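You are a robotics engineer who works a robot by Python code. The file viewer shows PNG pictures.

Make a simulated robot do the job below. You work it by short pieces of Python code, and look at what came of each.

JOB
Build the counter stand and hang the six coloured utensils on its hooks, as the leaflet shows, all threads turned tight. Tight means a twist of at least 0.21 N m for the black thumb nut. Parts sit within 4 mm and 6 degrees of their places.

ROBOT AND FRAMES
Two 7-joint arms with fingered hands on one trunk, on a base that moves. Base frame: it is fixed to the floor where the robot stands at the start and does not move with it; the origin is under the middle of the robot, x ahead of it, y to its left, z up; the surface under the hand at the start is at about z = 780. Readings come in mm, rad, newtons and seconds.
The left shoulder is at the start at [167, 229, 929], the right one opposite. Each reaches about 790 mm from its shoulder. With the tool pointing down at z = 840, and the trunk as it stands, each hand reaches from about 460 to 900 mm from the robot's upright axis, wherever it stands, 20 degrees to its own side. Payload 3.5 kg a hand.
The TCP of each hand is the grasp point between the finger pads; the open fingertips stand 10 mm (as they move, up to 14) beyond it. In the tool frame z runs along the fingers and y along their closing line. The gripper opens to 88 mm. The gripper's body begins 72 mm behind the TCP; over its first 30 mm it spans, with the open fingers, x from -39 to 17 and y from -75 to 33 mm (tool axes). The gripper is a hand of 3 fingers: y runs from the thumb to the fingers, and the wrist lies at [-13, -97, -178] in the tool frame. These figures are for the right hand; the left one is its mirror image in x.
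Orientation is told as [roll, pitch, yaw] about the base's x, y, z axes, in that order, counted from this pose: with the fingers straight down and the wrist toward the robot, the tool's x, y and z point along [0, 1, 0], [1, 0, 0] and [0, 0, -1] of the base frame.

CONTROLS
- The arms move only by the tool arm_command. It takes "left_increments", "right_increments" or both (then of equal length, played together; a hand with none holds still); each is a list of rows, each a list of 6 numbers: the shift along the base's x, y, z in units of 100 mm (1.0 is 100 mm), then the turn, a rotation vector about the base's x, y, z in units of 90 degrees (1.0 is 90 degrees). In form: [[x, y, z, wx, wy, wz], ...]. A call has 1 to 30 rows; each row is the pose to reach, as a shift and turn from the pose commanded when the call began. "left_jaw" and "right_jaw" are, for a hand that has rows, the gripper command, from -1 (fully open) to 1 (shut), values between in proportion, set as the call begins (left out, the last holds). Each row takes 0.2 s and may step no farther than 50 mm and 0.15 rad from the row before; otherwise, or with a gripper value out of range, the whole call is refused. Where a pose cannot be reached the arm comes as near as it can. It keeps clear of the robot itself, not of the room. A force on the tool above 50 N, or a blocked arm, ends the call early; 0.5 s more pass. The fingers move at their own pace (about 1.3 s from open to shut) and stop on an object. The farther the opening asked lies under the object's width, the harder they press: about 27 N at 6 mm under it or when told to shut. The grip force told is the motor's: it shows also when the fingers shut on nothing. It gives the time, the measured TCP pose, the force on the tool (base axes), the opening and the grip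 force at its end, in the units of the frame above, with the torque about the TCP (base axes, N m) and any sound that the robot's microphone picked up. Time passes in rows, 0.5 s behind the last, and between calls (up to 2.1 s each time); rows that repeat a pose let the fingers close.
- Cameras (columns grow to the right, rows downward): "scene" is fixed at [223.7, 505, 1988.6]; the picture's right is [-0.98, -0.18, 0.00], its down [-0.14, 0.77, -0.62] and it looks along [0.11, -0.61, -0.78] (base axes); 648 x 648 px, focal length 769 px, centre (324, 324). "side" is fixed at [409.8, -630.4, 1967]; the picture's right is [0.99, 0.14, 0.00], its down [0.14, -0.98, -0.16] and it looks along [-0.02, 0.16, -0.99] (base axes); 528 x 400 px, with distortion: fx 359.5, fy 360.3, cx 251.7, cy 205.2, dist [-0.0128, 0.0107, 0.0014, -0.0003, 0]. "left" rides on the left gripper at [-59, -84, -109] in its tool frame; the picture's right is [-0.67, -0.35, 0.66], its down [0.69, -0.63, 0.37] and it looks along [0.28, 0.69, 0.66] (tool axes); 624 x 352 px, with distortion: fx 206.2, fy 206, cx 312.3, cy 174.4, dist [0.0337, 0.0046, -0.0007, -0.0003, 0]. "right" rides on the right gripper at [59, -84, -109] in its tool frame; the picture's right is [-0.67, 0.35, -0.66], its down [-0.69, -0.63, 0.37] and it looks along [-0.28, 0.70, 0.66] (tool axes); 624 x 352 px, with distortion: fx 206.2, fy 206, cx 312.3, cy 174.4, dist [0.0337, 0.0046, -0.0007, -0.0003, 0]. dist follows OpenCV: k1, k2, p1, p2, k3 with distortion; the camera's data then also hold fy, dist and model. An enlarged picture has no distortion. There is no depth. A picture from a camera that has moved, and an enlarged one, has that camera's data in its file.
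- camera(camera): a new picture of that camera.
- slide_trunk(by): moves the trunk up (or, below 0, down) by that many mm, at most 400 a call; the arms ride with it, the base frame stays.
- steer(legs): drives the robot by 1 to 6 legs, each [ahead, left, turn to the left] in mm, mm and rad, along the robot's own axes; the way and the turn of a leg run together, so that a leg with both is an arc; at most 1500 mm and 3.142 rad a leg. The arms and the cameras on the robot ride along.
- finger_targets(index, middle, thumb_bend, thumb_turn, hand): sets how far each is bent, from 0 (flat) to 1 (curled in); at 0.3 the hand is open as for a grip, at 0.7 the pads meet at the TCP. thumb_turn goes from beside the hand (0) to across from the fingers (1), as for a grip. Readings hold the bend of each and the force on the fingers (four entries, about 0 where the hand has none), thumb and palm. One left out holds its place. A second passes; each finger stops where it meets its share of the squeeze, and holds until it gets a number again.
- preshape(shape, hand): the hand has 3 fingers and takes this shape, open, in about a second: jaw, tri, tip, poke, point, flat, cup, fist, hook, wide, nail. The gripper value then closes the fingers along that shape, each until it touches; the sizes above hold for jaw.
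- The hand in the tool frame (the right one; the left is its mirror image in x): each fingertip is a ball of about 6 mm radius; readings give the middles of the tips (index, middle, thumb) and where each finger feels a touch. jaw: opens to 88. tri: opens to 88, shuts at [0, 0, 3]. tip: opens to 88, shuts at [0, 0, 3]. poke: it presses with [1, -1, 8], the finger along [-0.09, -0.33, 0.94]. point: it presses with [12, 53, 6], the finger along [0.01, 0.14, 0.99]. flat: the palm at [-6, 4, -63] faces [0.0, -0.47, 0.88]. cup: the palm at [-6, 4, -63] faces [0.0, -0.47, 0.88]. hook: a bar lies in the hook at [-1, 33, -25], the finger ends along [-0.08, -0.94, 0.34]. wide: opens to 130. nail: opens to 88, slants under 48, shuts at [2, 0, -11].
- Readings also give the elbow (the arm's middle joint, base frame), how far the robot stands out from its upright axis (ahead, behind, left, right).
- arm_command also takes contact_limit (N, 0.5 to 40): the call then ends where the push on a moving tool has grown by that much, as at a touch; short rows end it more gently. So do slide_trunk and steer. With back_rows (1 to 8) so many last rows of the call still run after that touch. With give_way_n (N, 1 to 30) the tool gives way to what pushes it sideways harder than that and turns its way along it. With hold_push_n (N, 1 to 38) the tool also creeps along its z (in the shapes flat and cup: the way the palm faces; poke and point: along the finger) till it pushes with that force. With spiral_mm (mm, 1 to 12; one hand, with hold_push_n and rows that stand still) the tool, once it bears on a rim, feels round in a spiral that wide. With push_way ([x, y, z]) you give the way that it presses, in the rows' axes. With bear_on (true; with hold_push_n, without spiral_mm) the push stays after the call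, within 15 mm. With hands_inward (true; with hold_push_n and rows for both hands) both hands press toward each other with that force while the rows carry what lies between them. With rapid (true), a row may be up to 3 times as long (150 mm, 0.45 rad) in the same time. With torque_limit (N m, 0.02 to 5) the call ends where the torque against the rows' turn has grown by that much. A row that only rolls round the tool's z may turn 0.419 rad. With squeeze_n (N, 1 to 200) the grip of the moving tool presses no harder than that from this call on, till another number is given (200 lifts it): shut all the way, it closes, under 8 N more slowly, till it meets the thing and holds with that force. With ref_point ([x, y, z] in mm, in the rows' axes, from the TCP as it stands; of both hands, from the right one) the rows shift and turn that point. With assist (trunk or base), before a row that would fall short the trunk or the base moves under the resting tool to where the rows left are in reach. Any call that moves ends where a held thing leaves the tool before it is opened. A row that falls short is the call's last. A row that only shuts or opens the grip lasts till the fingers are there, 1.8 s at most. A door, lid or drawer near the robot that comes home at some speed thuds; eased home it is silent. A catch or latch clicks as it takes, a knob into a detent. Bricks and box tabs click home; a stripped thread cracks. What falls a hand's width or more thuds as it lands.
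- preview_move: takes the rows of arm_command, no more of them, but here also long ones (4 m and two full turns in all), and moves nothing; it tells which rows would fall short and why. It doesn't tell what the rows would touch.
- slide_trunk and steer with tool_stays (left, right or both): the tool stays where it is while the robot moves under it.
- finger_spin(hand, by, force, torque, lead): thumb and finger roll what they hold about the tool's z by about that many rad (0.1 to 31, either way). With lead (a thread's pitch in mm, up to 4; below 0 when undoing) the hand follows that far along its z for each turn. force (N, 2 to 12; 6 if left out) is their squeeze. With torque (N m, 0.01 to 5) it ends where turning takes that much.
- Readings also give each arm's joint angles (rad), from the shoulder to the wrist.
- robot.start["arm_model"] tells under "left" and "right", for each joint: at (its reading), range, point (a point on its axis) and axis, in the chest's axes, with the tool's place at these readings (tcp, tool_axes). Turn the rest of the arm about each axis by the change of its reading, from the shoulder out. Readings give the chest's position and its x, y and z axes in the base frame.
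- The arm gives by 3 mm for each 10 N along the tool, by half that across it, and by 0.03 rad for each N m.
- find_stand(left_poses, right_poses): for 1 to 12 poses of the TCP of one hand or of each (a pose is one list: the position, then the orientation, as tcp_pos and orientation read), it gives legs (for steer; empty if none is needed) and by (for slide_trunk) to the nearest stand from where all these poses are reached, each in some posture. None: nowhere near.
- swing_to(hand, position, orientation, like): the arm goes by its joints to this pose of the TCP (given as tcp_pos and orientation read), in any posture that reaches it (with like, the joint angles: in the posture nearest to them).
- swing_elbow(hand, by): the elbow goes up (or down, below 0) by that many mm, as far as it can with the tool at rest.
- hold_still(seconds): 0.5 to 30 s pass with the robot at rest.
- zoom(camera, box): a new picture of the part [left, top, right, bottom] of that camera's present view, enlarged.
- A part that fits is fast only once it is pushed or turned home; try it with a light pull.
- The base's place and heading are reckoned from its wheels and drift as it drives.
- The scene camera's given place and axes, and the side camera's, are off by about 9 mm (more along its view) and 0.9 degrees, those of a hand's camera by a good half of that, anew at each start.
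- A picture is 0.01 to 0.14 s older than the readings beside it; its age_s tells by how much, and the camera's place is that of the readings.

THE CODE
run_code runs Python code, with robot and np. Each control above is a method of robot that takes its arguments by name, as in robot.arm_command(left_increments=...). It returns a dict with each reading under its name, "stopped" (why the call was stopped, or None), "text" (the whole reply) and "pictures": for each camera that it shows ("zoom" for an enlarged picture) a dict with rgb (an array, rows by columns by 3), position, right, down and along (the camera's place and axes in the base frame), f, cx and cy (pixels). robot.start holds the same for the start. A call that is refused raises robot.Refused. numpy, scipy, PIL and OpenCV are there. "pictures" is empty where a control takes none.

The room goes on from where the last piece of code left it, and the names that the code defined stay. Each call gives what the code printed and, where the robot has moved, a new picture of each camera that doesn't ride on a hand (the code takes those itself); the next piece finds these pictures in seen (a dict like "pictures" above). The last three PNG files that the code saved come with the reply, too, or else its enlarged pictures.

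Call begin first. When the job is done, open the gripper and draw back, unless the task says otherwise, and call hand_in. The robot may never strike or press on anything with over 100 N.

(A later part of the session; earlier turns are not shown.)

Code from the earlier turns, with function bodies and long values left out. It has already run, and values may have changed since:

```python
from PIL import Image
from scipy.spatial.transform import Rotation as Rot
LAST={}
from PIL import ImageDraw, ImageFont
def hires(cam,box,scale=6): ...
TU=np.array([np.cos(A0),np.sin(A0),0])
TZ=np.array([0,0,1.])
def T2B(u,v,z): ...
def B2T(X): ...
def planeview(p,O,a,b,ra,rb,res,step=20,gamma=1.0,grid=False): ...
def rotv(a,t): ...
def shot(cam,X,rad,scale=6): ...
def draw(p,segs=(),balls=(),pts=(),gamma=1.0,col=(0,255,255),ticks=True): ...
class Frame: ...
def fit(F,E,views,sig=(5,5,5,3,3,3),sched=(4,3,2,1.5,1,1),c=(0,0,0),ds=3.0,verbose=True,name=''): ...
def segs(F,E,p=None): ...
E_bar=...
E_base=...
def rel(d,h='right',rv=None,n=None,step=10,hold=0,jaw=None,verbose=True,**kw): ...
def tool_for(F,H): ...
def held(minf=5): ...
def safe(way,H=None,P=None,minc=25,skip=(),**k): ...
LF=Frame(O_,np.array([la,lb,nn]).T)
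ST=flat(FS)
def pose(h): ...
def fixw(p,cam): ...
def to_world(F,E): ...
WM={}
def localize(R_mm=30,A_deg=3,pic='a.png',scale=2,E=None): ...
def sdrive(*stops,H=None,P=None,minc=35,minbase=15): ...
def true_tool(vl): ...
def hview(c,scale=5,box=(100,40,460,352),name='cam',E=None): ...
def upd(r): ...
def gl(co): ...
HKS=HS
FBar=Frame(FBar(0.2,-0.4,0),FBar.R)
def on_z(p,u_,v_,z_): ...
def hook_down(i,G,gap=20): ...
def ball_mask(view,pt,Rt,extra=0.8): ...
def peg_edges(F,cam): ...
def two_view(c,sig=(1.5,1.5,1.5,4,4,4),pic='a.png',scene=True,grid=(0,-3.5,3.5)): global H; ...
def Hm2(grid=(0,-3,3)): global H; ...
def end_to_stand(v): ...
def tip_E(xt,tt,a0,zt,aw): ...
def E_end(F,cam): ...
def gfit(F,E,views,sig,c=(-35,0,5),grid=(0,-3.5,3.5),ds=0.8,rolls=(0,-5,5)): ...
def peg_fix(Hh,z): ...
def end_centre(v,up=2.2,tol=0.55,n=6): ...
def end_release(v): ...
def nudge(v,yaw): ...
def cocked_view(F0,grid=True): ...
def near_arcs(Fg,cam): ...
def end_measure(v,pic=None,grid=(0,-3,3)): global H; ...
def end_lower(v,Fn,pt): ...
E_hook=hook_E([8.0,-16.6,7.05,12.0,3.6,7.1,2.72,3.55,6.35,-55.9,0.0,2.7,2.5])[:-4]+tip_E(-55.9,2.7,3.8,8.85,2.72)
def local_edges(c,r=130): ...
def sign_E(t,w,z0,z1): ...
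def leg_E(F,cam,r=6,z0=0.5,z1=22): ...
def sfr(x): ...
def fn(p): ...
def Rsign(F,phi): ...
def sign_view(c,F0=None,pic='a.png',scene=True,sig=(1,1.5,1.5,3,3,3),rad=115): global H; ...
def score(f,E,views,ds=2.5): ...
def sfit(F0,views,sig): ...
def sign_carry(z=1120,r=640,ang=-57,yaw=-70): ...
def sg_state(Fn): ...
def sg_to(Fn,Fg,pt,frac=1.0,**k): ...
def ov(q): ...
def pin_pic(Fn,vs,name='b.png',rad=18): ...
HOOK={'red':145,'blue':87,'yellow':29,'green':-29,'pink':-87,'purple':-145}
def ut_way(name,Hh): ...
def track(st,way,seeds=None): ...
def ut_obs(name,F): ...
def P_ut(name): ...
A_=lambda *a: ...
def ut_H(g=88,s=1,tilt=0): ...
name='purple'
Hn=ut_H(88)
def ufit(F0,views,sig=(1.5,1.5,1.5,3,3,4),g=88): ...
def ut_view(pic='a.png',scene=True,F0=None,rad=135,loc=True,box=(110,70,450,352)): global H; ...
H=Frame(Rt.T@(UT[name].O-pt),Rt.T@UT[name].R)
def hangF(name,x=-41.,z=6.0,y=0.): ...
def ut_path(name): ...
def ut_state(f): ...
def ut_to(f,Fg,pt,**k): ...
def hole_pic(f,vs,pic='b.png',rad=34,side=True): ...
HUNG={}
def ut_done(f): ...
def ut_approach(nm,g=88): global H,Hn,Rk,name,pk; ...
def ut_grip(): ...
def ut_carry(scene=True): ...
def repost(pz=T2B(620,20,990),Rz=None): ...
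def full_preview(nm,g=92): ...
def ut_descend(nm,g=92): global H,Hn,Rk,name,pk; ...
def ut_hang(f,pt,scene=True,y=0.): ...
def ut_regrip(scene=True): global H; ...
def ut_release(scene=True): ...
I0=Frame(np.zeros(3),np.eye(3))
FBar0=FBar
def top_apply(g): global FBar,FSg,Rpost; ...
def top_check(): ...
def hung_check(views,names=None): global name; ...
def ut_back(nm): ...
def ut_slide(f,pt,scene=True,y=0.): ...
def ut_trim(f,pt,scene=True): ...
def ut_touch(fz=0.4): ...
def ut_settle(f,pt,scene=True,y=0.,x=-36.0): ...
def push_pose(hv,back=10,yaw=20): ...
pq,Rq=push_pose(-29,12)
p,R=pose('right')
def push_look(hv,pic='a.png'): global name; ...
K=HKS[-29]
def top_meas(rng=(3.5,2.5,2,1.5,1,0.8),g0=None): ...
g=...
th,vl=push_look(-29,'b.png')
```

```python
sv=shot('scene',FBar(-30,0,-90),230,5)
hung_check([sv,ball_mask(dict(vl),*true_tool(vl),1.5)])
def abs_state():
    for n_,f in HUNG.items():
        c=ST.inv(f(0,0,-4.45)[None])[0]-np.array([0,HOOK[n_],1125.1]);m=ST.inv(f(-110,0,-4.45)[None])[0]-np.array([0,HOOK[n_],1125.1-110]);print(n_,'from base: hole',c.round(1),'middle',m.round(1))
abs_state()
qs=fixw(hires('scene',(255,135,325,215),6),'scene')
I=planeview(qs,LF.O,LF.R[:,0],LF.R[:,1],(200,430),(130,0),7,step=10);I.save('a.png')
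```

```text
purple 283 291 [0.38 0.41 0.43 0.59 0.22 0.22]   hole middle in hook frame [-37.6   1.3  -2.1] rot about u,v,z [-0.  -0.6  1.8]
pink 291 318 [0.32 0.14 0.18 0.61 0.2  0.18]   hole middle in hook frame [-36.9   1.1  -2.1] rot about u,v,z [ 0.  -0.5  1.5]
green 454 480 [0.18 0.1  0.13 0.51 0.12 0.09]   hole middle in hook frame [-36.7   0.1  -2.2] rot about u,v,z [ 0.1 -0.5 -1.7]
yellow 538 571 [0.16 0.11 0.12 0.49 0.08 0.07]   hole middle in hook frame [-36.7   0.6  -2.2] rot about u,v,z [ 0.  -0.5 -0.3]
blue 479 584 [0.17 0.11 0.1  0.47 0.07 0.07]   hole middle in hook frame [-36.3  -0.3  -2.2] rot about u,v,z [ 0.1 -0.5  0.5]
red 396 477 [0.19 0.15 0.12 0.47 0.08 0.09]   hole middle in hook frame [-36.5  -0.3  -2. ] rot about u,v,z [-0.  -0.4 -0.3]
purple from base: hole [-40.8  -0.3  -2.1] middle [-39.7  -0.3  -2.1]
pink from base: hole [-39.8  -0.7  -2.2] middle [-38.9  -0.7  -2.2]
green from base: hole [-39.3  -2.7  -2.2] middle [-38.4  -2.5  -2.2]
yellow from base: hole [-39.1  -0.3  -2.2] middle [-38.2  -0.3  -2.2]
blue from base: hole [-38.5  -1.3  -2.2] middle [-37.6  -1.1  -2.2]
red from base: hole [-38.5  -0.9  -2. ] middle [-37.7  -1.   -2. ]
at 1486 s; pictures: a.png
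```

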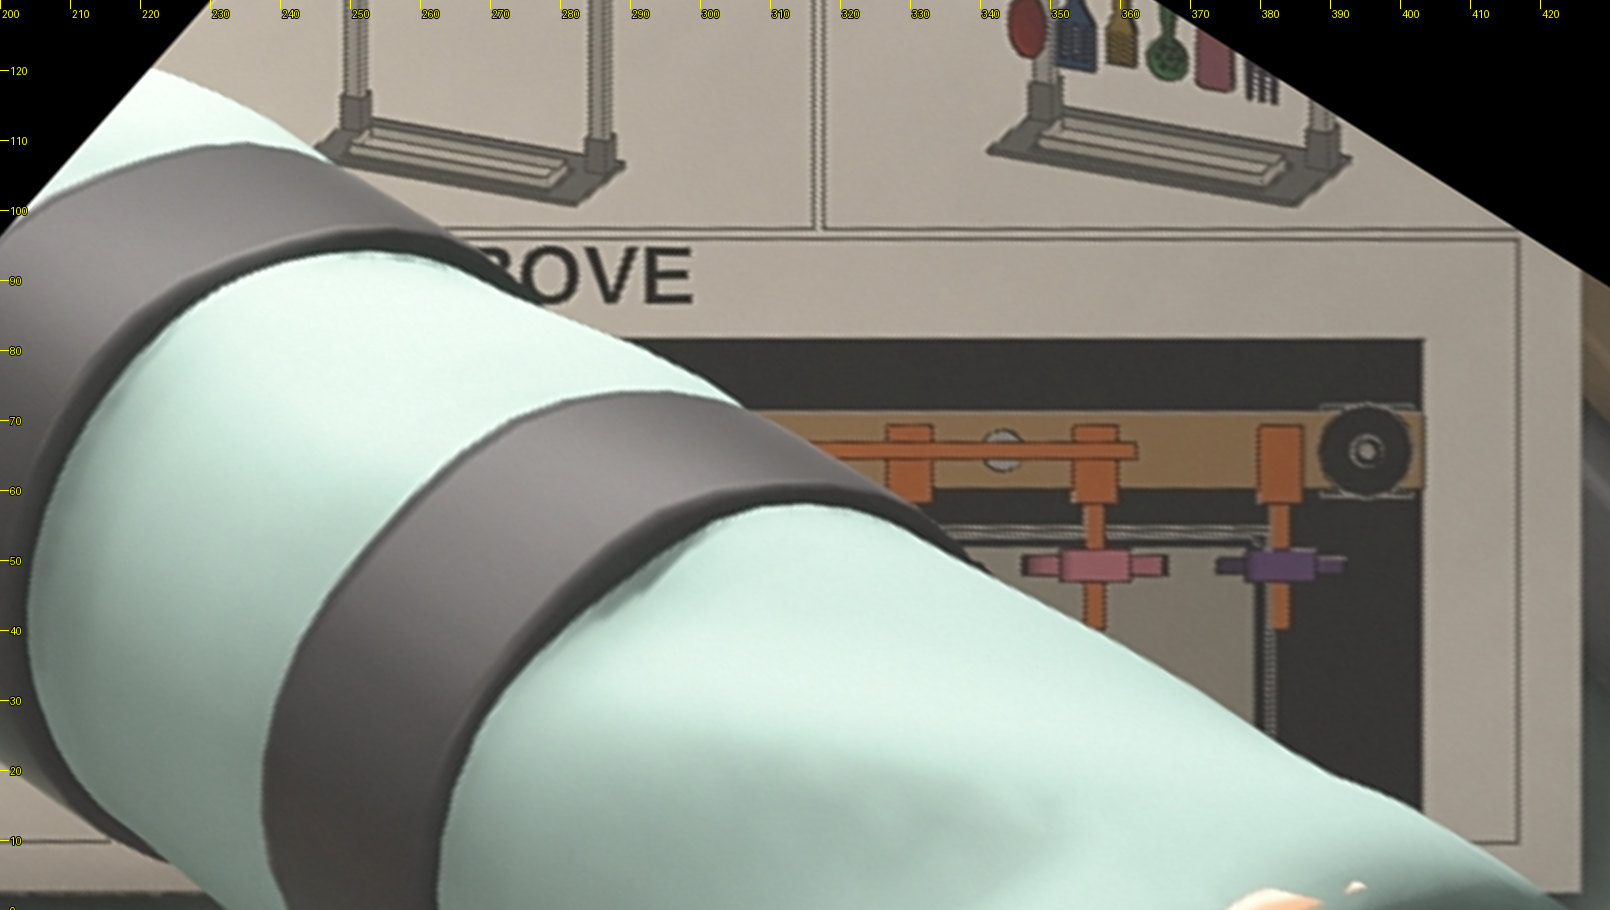

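```python
def ut_front(nm):
    global name,Hn,H
    name=nm;Hn=ut_H(90);pg,Rg=tool_for(HUNG[nm],Hn);p,R=pose('right');u0=B2T(pg)[0]-62;a=B2T(p)
    safe([(T2B(min(a[0],u0),a[1],a[2]),R),(pg-Rg[:,2]*62,Rg),(pg-Rg[:,2]*55,Rg)],minc=18,step=20,ang=0.08,hold=1)
    H=Frame(Rg.T@(HUNG[nm].O-pose('right')[0]),Rg.T@HUNG[nm].R)
def ut_adjust(nm,x,y):
    ut_front(nm)
    ok,f,pt=ut_regrip()
    if not ok: return False
    for att in range(3):
        rel(TZ*2.3,n=2,hold=1,contact_limit=2,verbose=False)
        if not held(4): return False
        f,pt,Rt,vs=ut_view(None);ut_state(f)
        ok,f,pt,vs=ut_settle(f,pt,y=y,x=x);c,_=ut_state(f);ok=ok and abs(c[0]-x)<1.0
        if ok: break
    if ok: ut_release();top_check()
    return ok
print(ut_adjust('purple',-34.6,0.6))
```

```text
stop:  T [ 809.9 -167.2 1029.8] F(T) [-0.3 -0.1 -0.2] M [-0.01 -0.01 -0.01] gap 30.1 q [ 0.45  1.76 -1.09  1.14  0.79  1.12 -1.06] elbT [ 395. -222. 1188.]
   t 1488.3 loc (827, 960, array([0.17, 0.08, 0.27])) | fit 396 423 446 sd [0.22 0.07 0.09 0.55 0.08 0.07] | in hand [ 0.  -0.3  0.2] grip at [-90.1   0.6  51.7]
clearance [('h_pink', (5.9, 'hand3', np.float64(1.0))), ('postR', (18.4, 'hand2', np.float64(1.0))), ('hd_pink', (50.2, 'hand3', np.float64(1.0)))]
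5.9
stop:  T [ 842.5 -166.9 1029.3] F(T) [ 0.5 -0.9  2.4] M [ 0.01 -0.04  0.01] gap 30.1 q [ 0.57  1.64 -1.09  0.94  0.62  1.09 -0.92] elbT [ 412. -212. 1157.]
   t 1489.9 loc (651, 824, array([0.18, 0.07, 0.25])) | fit 316 342 360 sd [0.24 0.08 0.11 0.62 0.1  0.08] | in hand [-0.1  0.2 -0.1] grip at [-89.7   0.9  20.2]
clearance [('h_pink', (6.1, 'hand3', np.float64(1.0))), ('postR', (18.0, 'hand2', np.float64(1.0))), ('hd_pink', (50.3, 'hand3', np.float64(1.0)))]
6.1
stop:  T [ 866.2 -164.8 1029.8] F(T) [ 0.  -0.3 -0.4] M [-0.02 -0.03 -0.02] gap 30.1 q [ 0.7   1.53 -1.12  0.73  0.47  1.12 -0.8 ] elbT [ 432. -189. 1136.]
   t 1491.3 loc (580, 696, array([0.2 , 0.07, 0.27])) | fit 306 333 351 sd [0.24 0.09 0.1  0.59 0.1  0.09] | in hand [ 0.1  0.3 -0.1] grip at [-90.1   2.2  -4.7]
gap 14.3 grip 8.1 tips [[5.4, 14.4, 2.9], [-10.2, 14.2, 3.5], [-0.1, -12.5, 2.4]] ff [4.5, 2.8, 0.1, 0.1, 7.4, 0.0] F [0.8, 0.0, 0.3] None
   ff [4.5, 2.8, 0.1, 0.1, 7.4, 0.0] [[5.4, 14.4, 2.9], [-10.2, 14.2, 3.5], [-0.1, -12.5, 2.4]] 14.3 OK
   t 1494.0 loc (571, 691, array([0.2 , 0.07, 0.28])) | fit 290 312 341 sd [0.25 0.1  0.11 0.62 0.1  0.1 ] | in hand [-1.6  0.2 -2.2] grip at [-89.9  -0.1  -4.7]
   hole middle in hook frame [-37.2  -0.5  -2.2] rot about u,v,z [ 2.1 -0.6  0.1]
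   ff [4.4, 3.0, 0.0, 0.0, 7.5, 0.0] [[5.4, 14.4, 2.9], [-10.2, 14.2, 3.5], [-0.1, -12.5, 2.4]] 14.3 OK
   t 1494.8 loc (609, 704, array([0.2 , 0.07, 0.28])) | fit 299 320 340 sd [0.23 0.1  0.11 0.61 0.1  0.1 ] | in hand [-1.6 -0.4 -2. ] grip at [-90.2  -0.4  -4.4]
   hole middle in hook frame [-37.9  -0.2  -0.2] rot about u,v,z [ 1.8 -1.3  0. ]
   t 1495.7 loc (592, 704, array([0.23, 0.07, 0.34])) | fit 283 309 340 sd [0.26 0.1  0.12 0.61 0.1  0.1 ] | in hand [-1.5 -0.6 -2.1] grip at [-89.9  -0.3  -4.6]
   hole middle in hook frame [-34.9  -0.3  -0.4] rot about u,v,z [0.2 0.2 0.1]
   t 1496.4 loc (592, 709, array([0.21, 0.07, 0.27])) | fit 293 313 340 sd [0.23 0.1  0.12 0.62 0.1  0.1 ] | in hand [-1.7 -0.5 -1.8] grip at [-90.1  -0.3  -4.5]
   hole middle in hook frame [-34.6   1.    0.6] rot about u,v,z [-0.   0.4 -0. ]
stop:  T [ 869.5 -166.6 1031.4] F(T) [ 1.  -0.3 -0.1] M [ 0.02 -0.03 -0.01] gap 14.3 q [ 0.73  1.54 -1.14  0.72  0.42  1.1  -0.76] elbT [ 433. -187. 1141.]
[-0.07, -0.15, -0.75]
[-0.13, -0.27, -0.15]
[0.31, -0.37, 0.57]
   t 1499.8 loc (573, 694, array([0.21, 0.07, 0.28])) | fit 278 304 340 sd [0.3  0.11 0.13 0.66 0.11 0.1 ] | in hand [-0.7 -0.7 -0.6] grip at [-90.5   0.6  -4.6]
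   hole middle in hook frame [-33.8   2.3  -2.4] rot about u,v,z [-1.7 -0.   1. ]
   hole middle in hook frame [-33.8   2.3  -2.4] rot about u,v,z [-1.7 -0.   1. ]
   ff [4.2, 2.7, 0.0, 0.0, 6.9, 0.1] [[4.7, 12.9, 2.4], [-10.2, 14.2, 3.5], [-1.6, -13.9, 3.2]] 13.4 OK
   t 1500.6 loc (576, 701, array([0.21, 0.07, 0.27])) | fit 276 291 339 sd [0.28 0.11 0.13 0.7  0.11 0.1 ] | in hand [-0.8 -0.9 -0.8] grip at [-90.3   0.6  -4.7]
   hole middle in hook frame [-34.4   2.6  -0.9] rot about u,v,z [-1.5 -0.2  0.8]
   t 1501.7 loc (598, 697, array([0.2 , 0.07, 0.27])) | fit 293 311 343 sd [0.23 0.1  0.11 0.62 0.1  0.09] | in hand [ 0.1 -1.  -0.6] grip at [-90.5   0.4  -4.4]
   hole middle in hook frame [-35.4   0.4  -0.5] rot about u,v,z [-0.  -0.2  0.8]
stop:  T [ 868.1 -166.7 1030.6] F(T) [ 0.1  0.6 -0.6] M [-0.03 -0.01  0.04] gap 13.4 q [ 0.7   1.55 -1.13  0.75  0.47  1.07 -0.76] elbT [ 430. -192. 1139.]
[-0.11, -0.22, -0.61]
[-0.04, -0.11, -0.36]
[-0.11, 0.07, -0.34]
[0.08, -0.34, 0.72]
   t 1505.9 loc (594, 698, array([0.2 , 0.07, 0.27])) | fit 293 317 338 sd [0.21 0.11 0.13 0.64 0.11 0.1 ] | in hand [ 0.3 -0.8 -0.9] grip at [-90.6   0.3  -4.3]
   hole middle in hook frame [-34.8   0.4  -2.8] rot about u,v,z [0.3 0.  1. ]
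   hole middle in hook frame [-34.8   0.4  -2.8] rot about u,v,z [0.3 0.  1. ]
gap 28.6 grip 0.0 tips [[5.1, 21.9, 2.8], [-9.3, 22.3, 3.4], [0.2, -21.6, 2.8]] ff [0.0, 0.1, 0.0, 0.1, 0.0, 0.1] F [1.0, 0.2, 0.2] None
stop:  T [ 811.4 -167.  1029.6] F(T) [-0.7  0.6 -1. ] M [0.02 0.01 0.04] gap 28.6 q [ 0.43  1.77 -1.05  1.16  0.8   1.06 -1.04] elbT [ 392. -223. 1189.]
   t 1511.1 loc (824, 934, array([0.17, 0.08, 0.28])) | fit 378 422 443 sd [0.2  0.08 0.09 0.63 0.09 0.08] | in hand [-1.4 -1.6 -0.7] grip at [-89.8  -0.5  52.5]
   hole middle in hook frame [-35.    0.4  -2.7] rot about u,v,z [ 0.1 -0.8 -0.8]
hooks fit x [-0.75  0.29 -0.   -0.   -0.   -0.  ] sd [0.13 0.14 0.1  0.02 0.02 0.07] inliers 529 / 692 [692]
top now at [-3.35  0.06 -0.04] yaw [ 0.   -0.01 -0.22]
True
at 1511 s; pictures: scene, side, a.png, b.png, c.png
```

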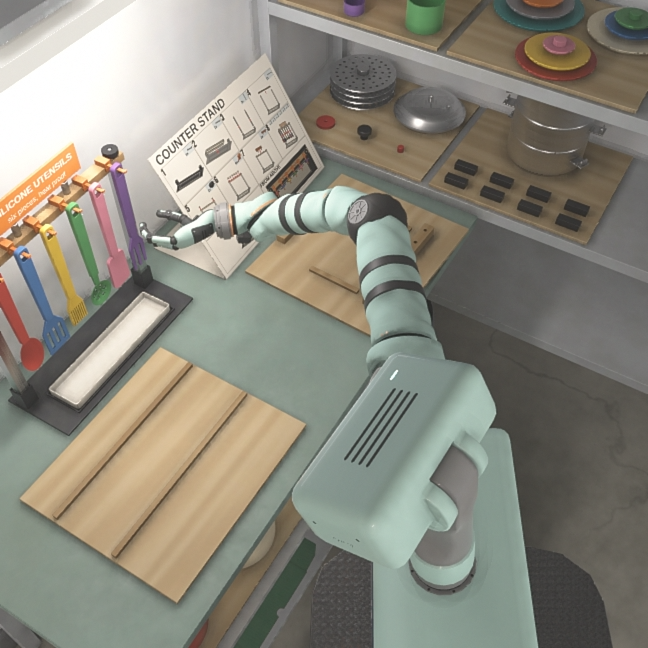

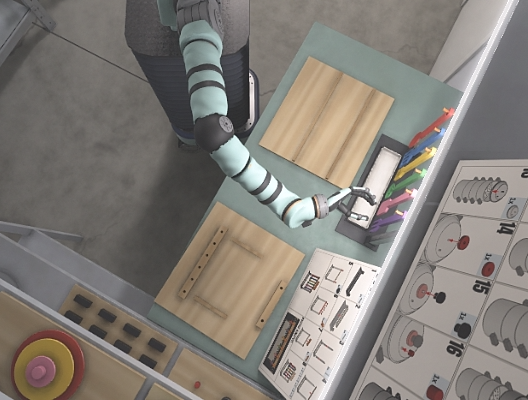

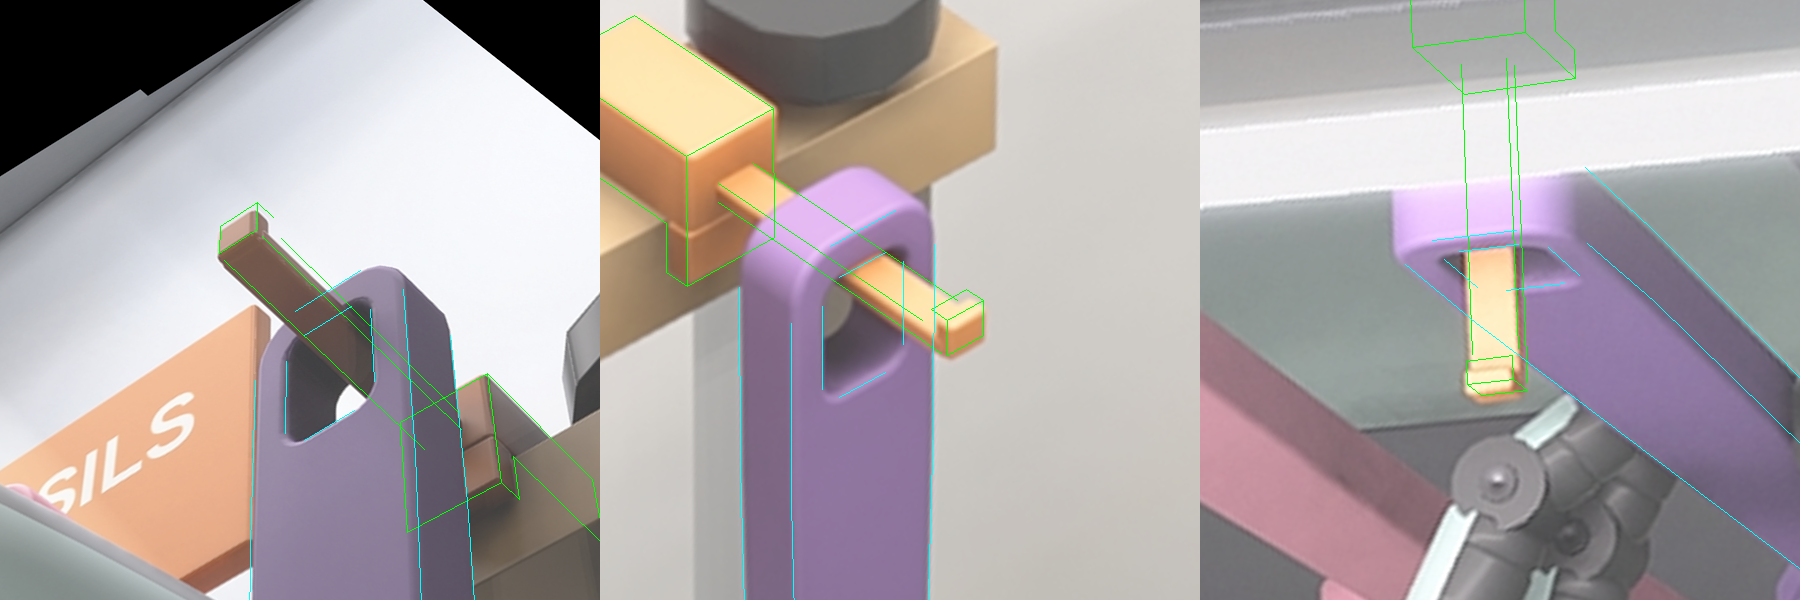

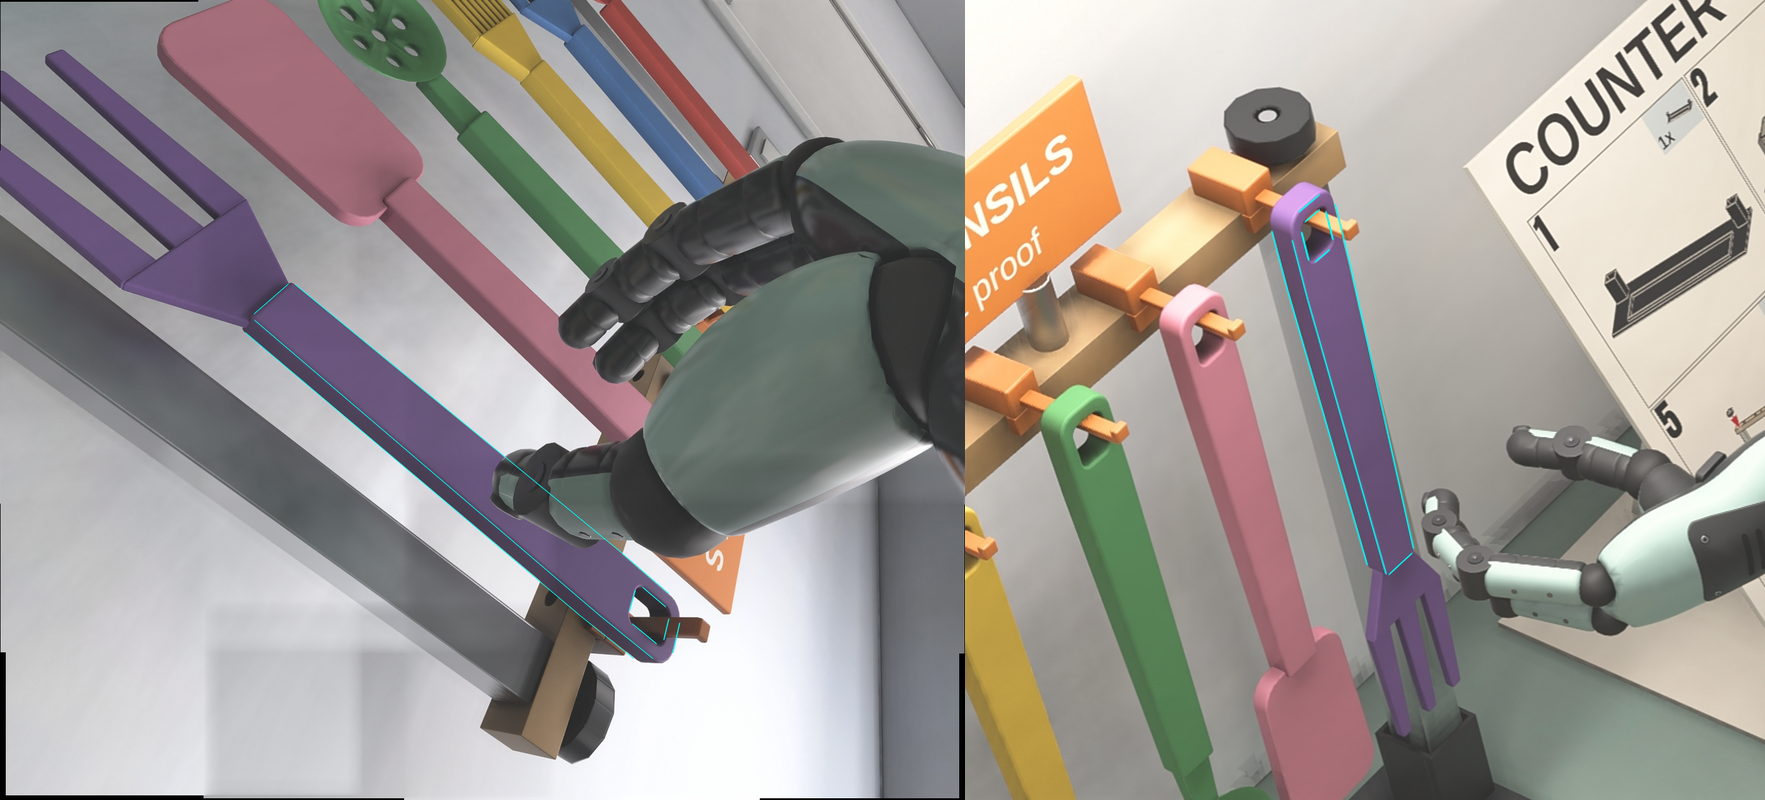

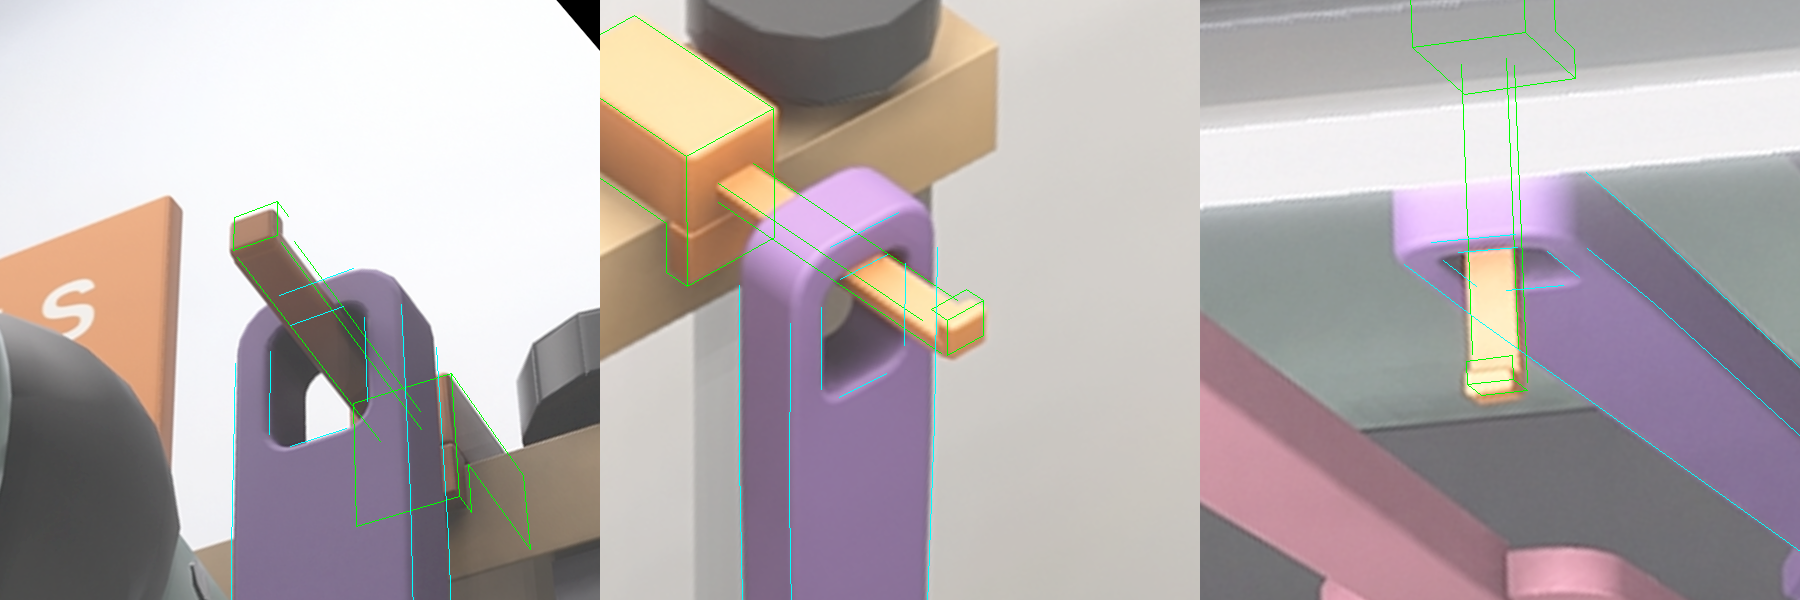

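```python
pq,Rq=push_pose(-29,14);p,R=pose('right')
safe([(p-TU*35,R),(pq-TU*45,Rq),(pq,Rq)],minc=8,step=18,ang=0.08,hold=1)
th,vl=push_look(-29,'a.png')
K=HKS[-29];c=K.inv(th[None])[0]
r=rel(K.R@(np.array([-68.5,1.8,6.2])-c),n=3,hold=2,contact_limit=2)
th,vl=push_look(-29,'b.png')
ST_before=fit(ST,E_base,[shot('scene',ST(-40,0,790),230,4)],sig=(2,2,0.2,0.05,0.05,0.5),c=(0,0,790),name='base')
```

```text
stop:  T [ 817.4  -35.1 1128.2] F(T) [-0.6 -0.1 -0.7] M [ 0.   -0.01  0.03] gap 28.6 q [ 0.62  1.76 -0.79  1.21  0.25  1.   -0.58] elbT [ 402. -209. 1198.]
cam fit x [-0.72 -1.75 -1.   -0.22 -0.27 -0.02] sd [0.27 0.12 0.14 0.04 0.05 0.05] inliers 1265 / 1670 [1670]
thumb ball in hook frame [-74.2   2.3   5.7]
stop:  T [ 823.1  -33.8 1129.4] F(T) [ 0.4  1.3 -0.7] M [-0.04  0.04  0.03] gap 28.6 q [ 0.65  1.74 -0.8   1.18  0.2   1.   -0.55] elbT [ 407. -206. 1195.]
cam fit x [-0.02 -1.81 -0.03 -0.08 -0.26 -0.08] sd [0.26 0.12 0.14 0.04 0.05 0.05] inliers 1275 / 1659 [1659]
thumb ball in hook frame [-69.1   1.4   6.9]
base fit x [ 0.06 -0.17  0.05 -0.   -0.03  0.02] sd [0.15 0.13 0.19 0.04 0.04 0.04] inliers 483 / 556 [556]
at 1516 s; pictures: scene, side, a.png, b.png
```

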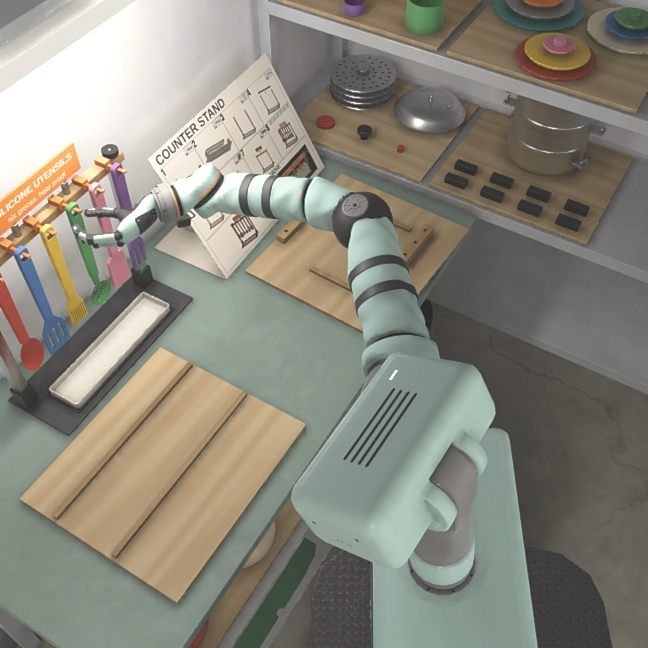

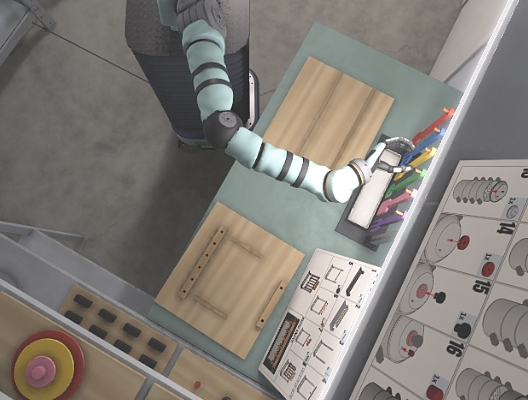

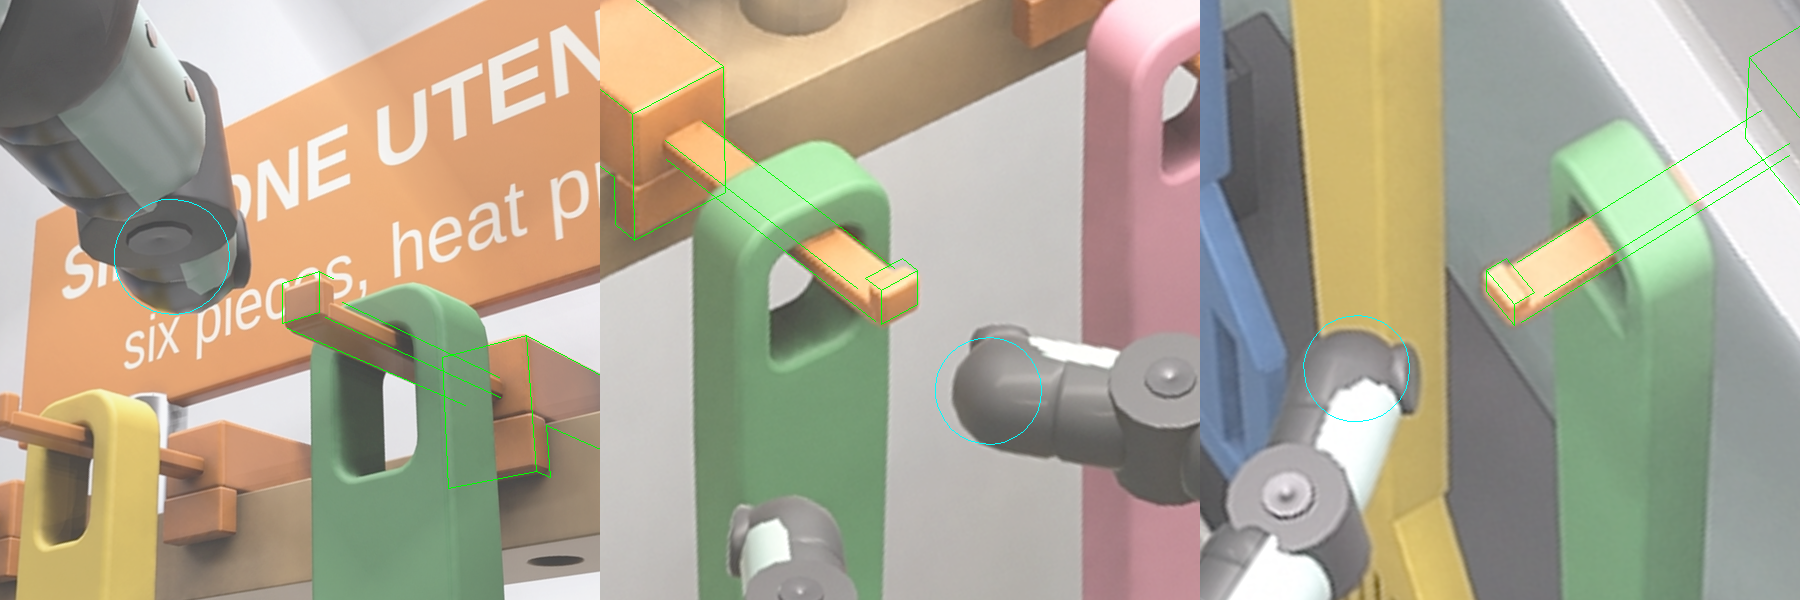

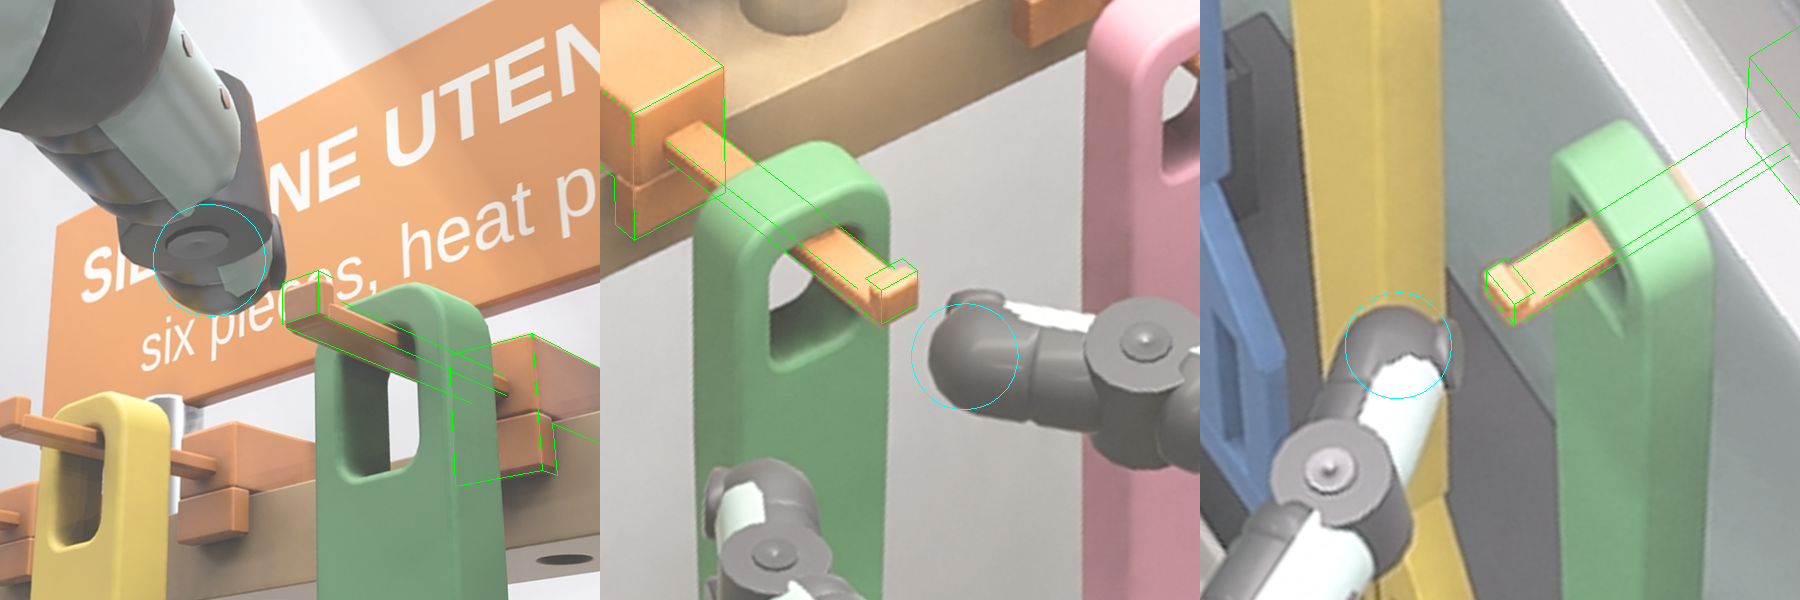

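```python
TOPD=[FBar0.inv(FBar.O[None])[0][0]]
def top_meas(cands=(-1.5,0,1.5,3)):
    sv=shot('scene',FBar(-20,-40,0),175,5);best=None;d0=FBar0.inv(FBar.O[None])[0][0]
    for du in cands:
        a=(TOPD[0]+du-d0)/333.;Rr=rotv(FBar.v,a);pv=ST(0,0,792)
        g=fit(Frame(pv-Rr@pv,Rr),WM['hooks'],[sv],sig=(2,2,0.15,0.02,0.02,0.3),c=FBar.O,sched=(1.5,1,0.8),ds=2,verbose=False)
        if best is None or g.n>best.n: best=g
    g=best;d=FBar0.inv((g.O+g.R@FBar.O)[None])[0];yw=Rot.from_matrix(FBar0.R.T@g.R@FBar.R).as_rotvec(degrees=True)[2];TOPD[0]=d[0]
    print('t %.0f top'%LAST['time_s'],d.round(2),'yaw %.2f'%yw,g.n,g.ntot);return g,d
for k in range(13):
    r=rel(K.u*1.5,n=3,hold=3,contact_limit=3,verbose=False);fm=B2T(np.array(r.get('right_mean force',r['right_wrist_force'])));print(B2T(pose('right')[0]).round(1),fm.round(2),r['right_finger forces'][4],r['stopped'],end=' ')
    g,d=top_meas()
    if d[0]>8.5 or r['right_finger forces'][4]>=0.9 or fm[0]<-1.3 or r['stopped']: break
a=Image.fromarray(shot('scene',HKS[-29](-46,0,6),40,6)['rgb']).resize((700,700),Image.LANCZOS);b=Image.fromarray(shot('side',HKS[-29](-46,0,6),40,6)['rgb']).resize((700,700),Image.LANCZOS);I=Image.new('RGB',(1400,700));I.paste(a,(0,0));I.paste(b,(700,0));I.save('a.png')
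```

```text
[ 824.9  -33.7 1129.6] [-0.15  0.02  0.11] 0.0 None t 1517 top [-3.79 -0.08 -0.05] yaw -0.41 527 694
[ 826.1  -34.2 1130.6] [-0.13 -0.17 -0.28] 0.1 None t 1518 top [-4.21 -0.17 -0.05] yaw -0.55 540 694
[ 828.5  -35.2 1129.4] [0.22 0.1  0.  ] 0.0 None t 1520 top [-4.99 -0.23 -0.06] yaw -0.56 550 687
[ 829.   -35.  1128.7] [ 0.03 -0.07 -0.17] 0.0 None t 1521 top [-6.35 -0.21 -0.08] yaw -0.32 573 689
[ 830.1  -35.7 1129.1] [-0.24 -0.3  -0.33] 0.2 None t 1523 top [-7.4  -0.36 -0.1 ] yaw -0.30 605 684
[ 831.5  -34.7 1130.2] [0.02 0.09 0.35] 0.2 None t 1524 top [-5.54 -0.34 -0.07] yaw -0.36 594 679
[ 833.7  -34.9 1128.9] [ 0.05 -0.04  0.46] 0.1 None t 1526 top [-6.74 -0.45 -0.09] yaw -0.24 587 668
[ 834.5  -36.  1129.5] [-0.37 -0.28 -0.17] 1.0 None t 1527 top [-4.91 -0.49 -0.05] yaw -0.42 597 668
at 1527 s; pictures: scene, side, a.png
```

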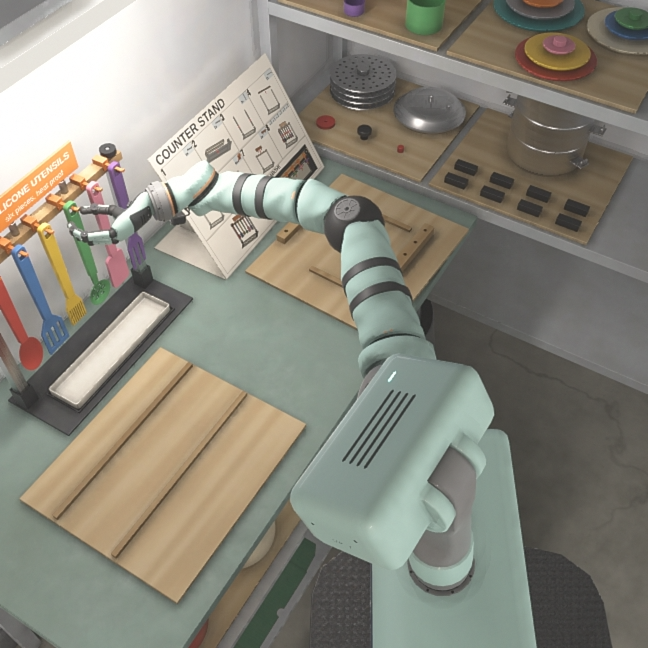

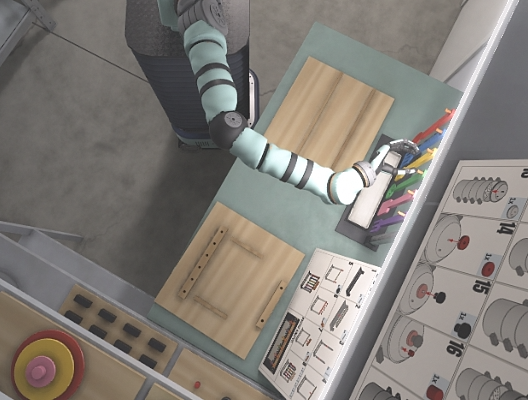

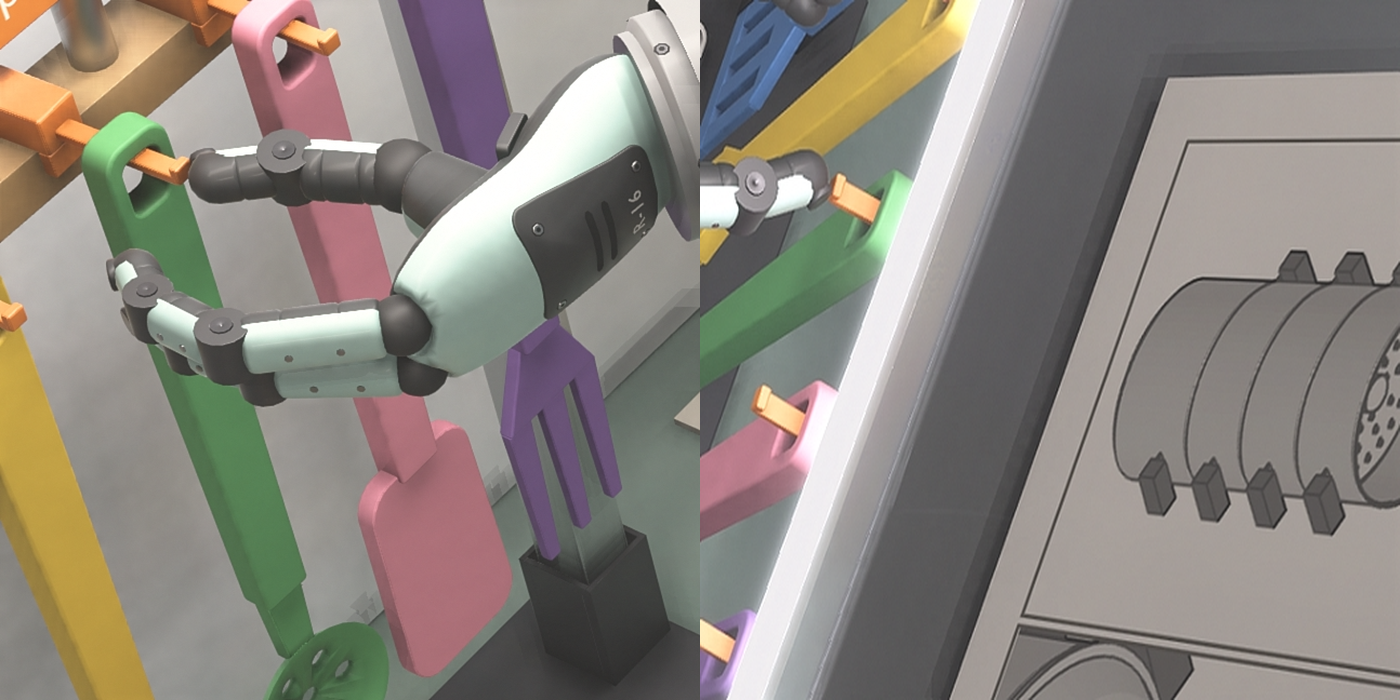

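```python
sv=shot('scene',FBar(-20,-40,0),175,5)
pv=ST(0,0,792);print(B2T(pv),B2T(FBar.O))
for du in(0,2,4,6,8,10):
    g=fit(Frame(FBar.u*du,np.eye(3)),WM['hooks'],[sv],sig=(2,2,0.1,0.02,0.02,0.3),c=FBar.O,sched=(1.5,1,0.8),ds=2,verbose=False)
    a_=du/333.;Rr=rotv(FBar.v,a_);F0=Frame(pv-Rr@pv,Rr)
    g2=fit(F0,WM['hooks'],[sv],sig=(2,2,0.15,0.02,0.02,0.3),c=FBar.O,sched=(1.5,1,0.8),ds=2,verbose=False)
    print(du,FBar0.inv((g.O+g.R@FBar.O)[None])[0].round(2),g.n,'| seed',FBar0.inv((F0.O+F0.R@FBar.O)[None])[0].round(2),FBar0.inv((g2.O+g2.R@FBar.O)[None])[0].round(2),g2.n,g2.x.round(2))
draw(sv,segs=segs(I0,WM['hooks'],sv)).save('a.png')
```

```text
[905.3 -19.3 790.2] [ 901.96  -19.99 1123.26]
0 [-3.13 -0.25 -0.04] 579 | seed [-3.35  0.06 -0.04] [-3.15 -0.24 -0.03] 566 [ 0.09 -0.35  0.   -0.   -0.   -0.09]
2 [-1.26 -0.25 -0.04] 587 | seed [-1.35  0.05 -0.02] [-1.2  -0.17 -0.02] 558 [ 0.07 -0.26  0.   -0.   -0.   -0.23]
4 [ 1.56 -0.04 -0.04] 577 | seed [ 0.65  0.04 -0.02] [ 1.29  0.11 -0.03] 533 [ 0.63 -0.16 -0.   -0.   -0.   -0.04]
6 [ 1.66 -0.06 -0.04] 571 | seed [ 2.65  0.04 -0.03] [ 1.71 -0.01 -0.02] 502 [-0.9   0.28 -0.01 -0.   -0.   -0.05]
8 [ 4.5  -0.09 -0.04] 534 | seed [ 4.65  0.03 -0.05] [ 4.78  0.02 -0.05] 476 [ 0.12 -0.06  0.   -0.    0.   -0.05]
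10 [ 6.52 -0.09 -0.04] 564 | seed [ 6.65  0.02 -0.09] [ 6.5   0.02 -0.08] 490 [-0.14  0.05  0.   -0.    0.   -0.05]
at 1527 s; pictures: a.png
```

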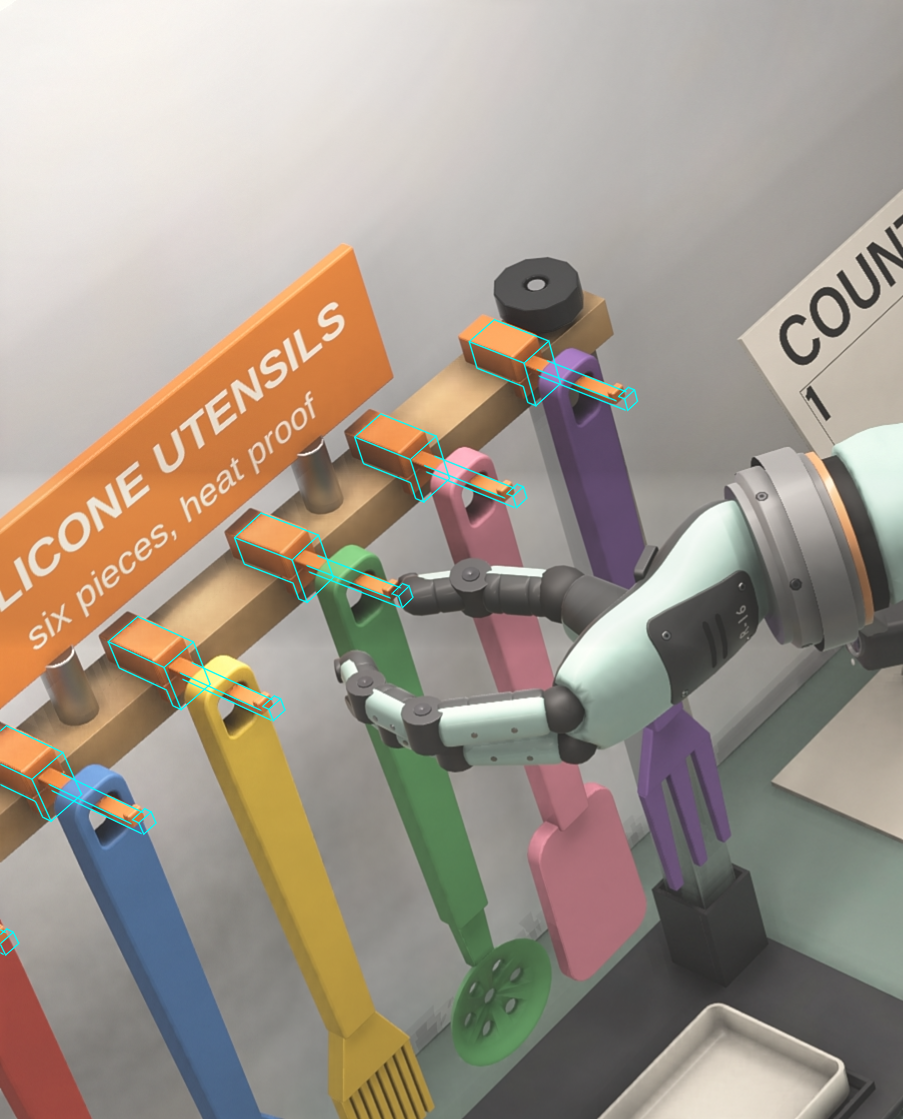

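```python
def top_meas(cands=(-1.5,0,1.5,3),verbose=True):
    sv=shot('scene',FBar(-20,-40,0),175,5);best=None;d0=FBar0.inv(FBar.O[None])[0][0]
    E=[e for e in WM['hooks'] if abs((e[1]-e[0])@FBar.u)<0.5*np.linalg.norm(e[1]-e[0])]*2+WM['hooks']+to_world(FBar,E_bar)
    for du in cands:
        g=fit(Frame(FBar.u*(TOPD[0]+du-d0),np.eye(3)),E,[sv],sig=(2,2,0.1,0.02,0.02,0.3),c=FBar.O,sched=(2,1.5,1,0.8),ds=2,verbose=False);g.score=score(g,E,[sv])
        if best is None or g.score>best.score: best=g
    g=best;d=FBar0.inv((g.O+g.R@FBar.O)[None])[0];yw=Rot.from_matrix(FBar0.R.T@g.R@FBar.R).as_rotvec(degrees=True)[2];TOPD[0]=d[0]
    print('t %.0f top'%LAST['time_s'],d.round(2),'yaw %.2f'%yw,round(g.score));return g,d
TOPD[0]=0;g,d=top_meas((-4.5,-3,-1.5,0,1.5,3,4.5,6))
r=upd(robot.hold_still(seconds=2));print(B2T(np.array(r['right_mean force'])).round(2),r['right_finger forces']);g,d=top_meas()
for k in range(8):
    r=rel(K.u*1.2,n=3,hold=4,contact_limit=3,verbose=False);fm=B2T(np.array(r.get('right_mean force',r['right_wrist_force'])));print(B2T(pose('right')[0]).round(1),fm.round(2),r['right_finger forces'][4],r['stopped'],end=' ')
    g,d=top_meas()
    if d[0]>9 or fm[0]<-1.0 or r['stopped']: break
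sv=shot('scene',FBar(-20,-40,0),175,5);draw(sv,segs=segs(g,WM['hooks'],sv)).save('a.png')
```

```text
t 1527 top [ 1.38  0.07 -0.04] yaw -0.05 1113
[-0.63 -0.2   0.21] [0.0, 0.1, 0.0, 0.1, 0.7, 0.0]
t 1529 top [ 1.5   0.04 -0.03] yaw -0.05 1114
[ 835.6  -33.7 1129.6] [-0.65 -0.15 -0.37] 0.6 None t 1531 top [ 2.45  0.02 -0.04] yaw -0.07 1115
[ 836.6  -34.1 1129.4] [-0.41 -0.14  0.02] 0.5 None t 1532 top [ 2.96 -0.05 -0.04] yaw -0.05 1097
[ 838.2  -32.7 1131.1] [-0.84  0.14  0.13] 0.5 None t 1534 top [ 4.43 -0.22 -0.04] yaw -0.07 1076
[ 840.1  -34.3 1130.5] [-1.54 -0.41  0.22] 0.7 None t 1536 top [ 6.08 -0.24 -0.04] yaw -0.06 1057
at 1536 s; pictures: scene, side, a.png
```

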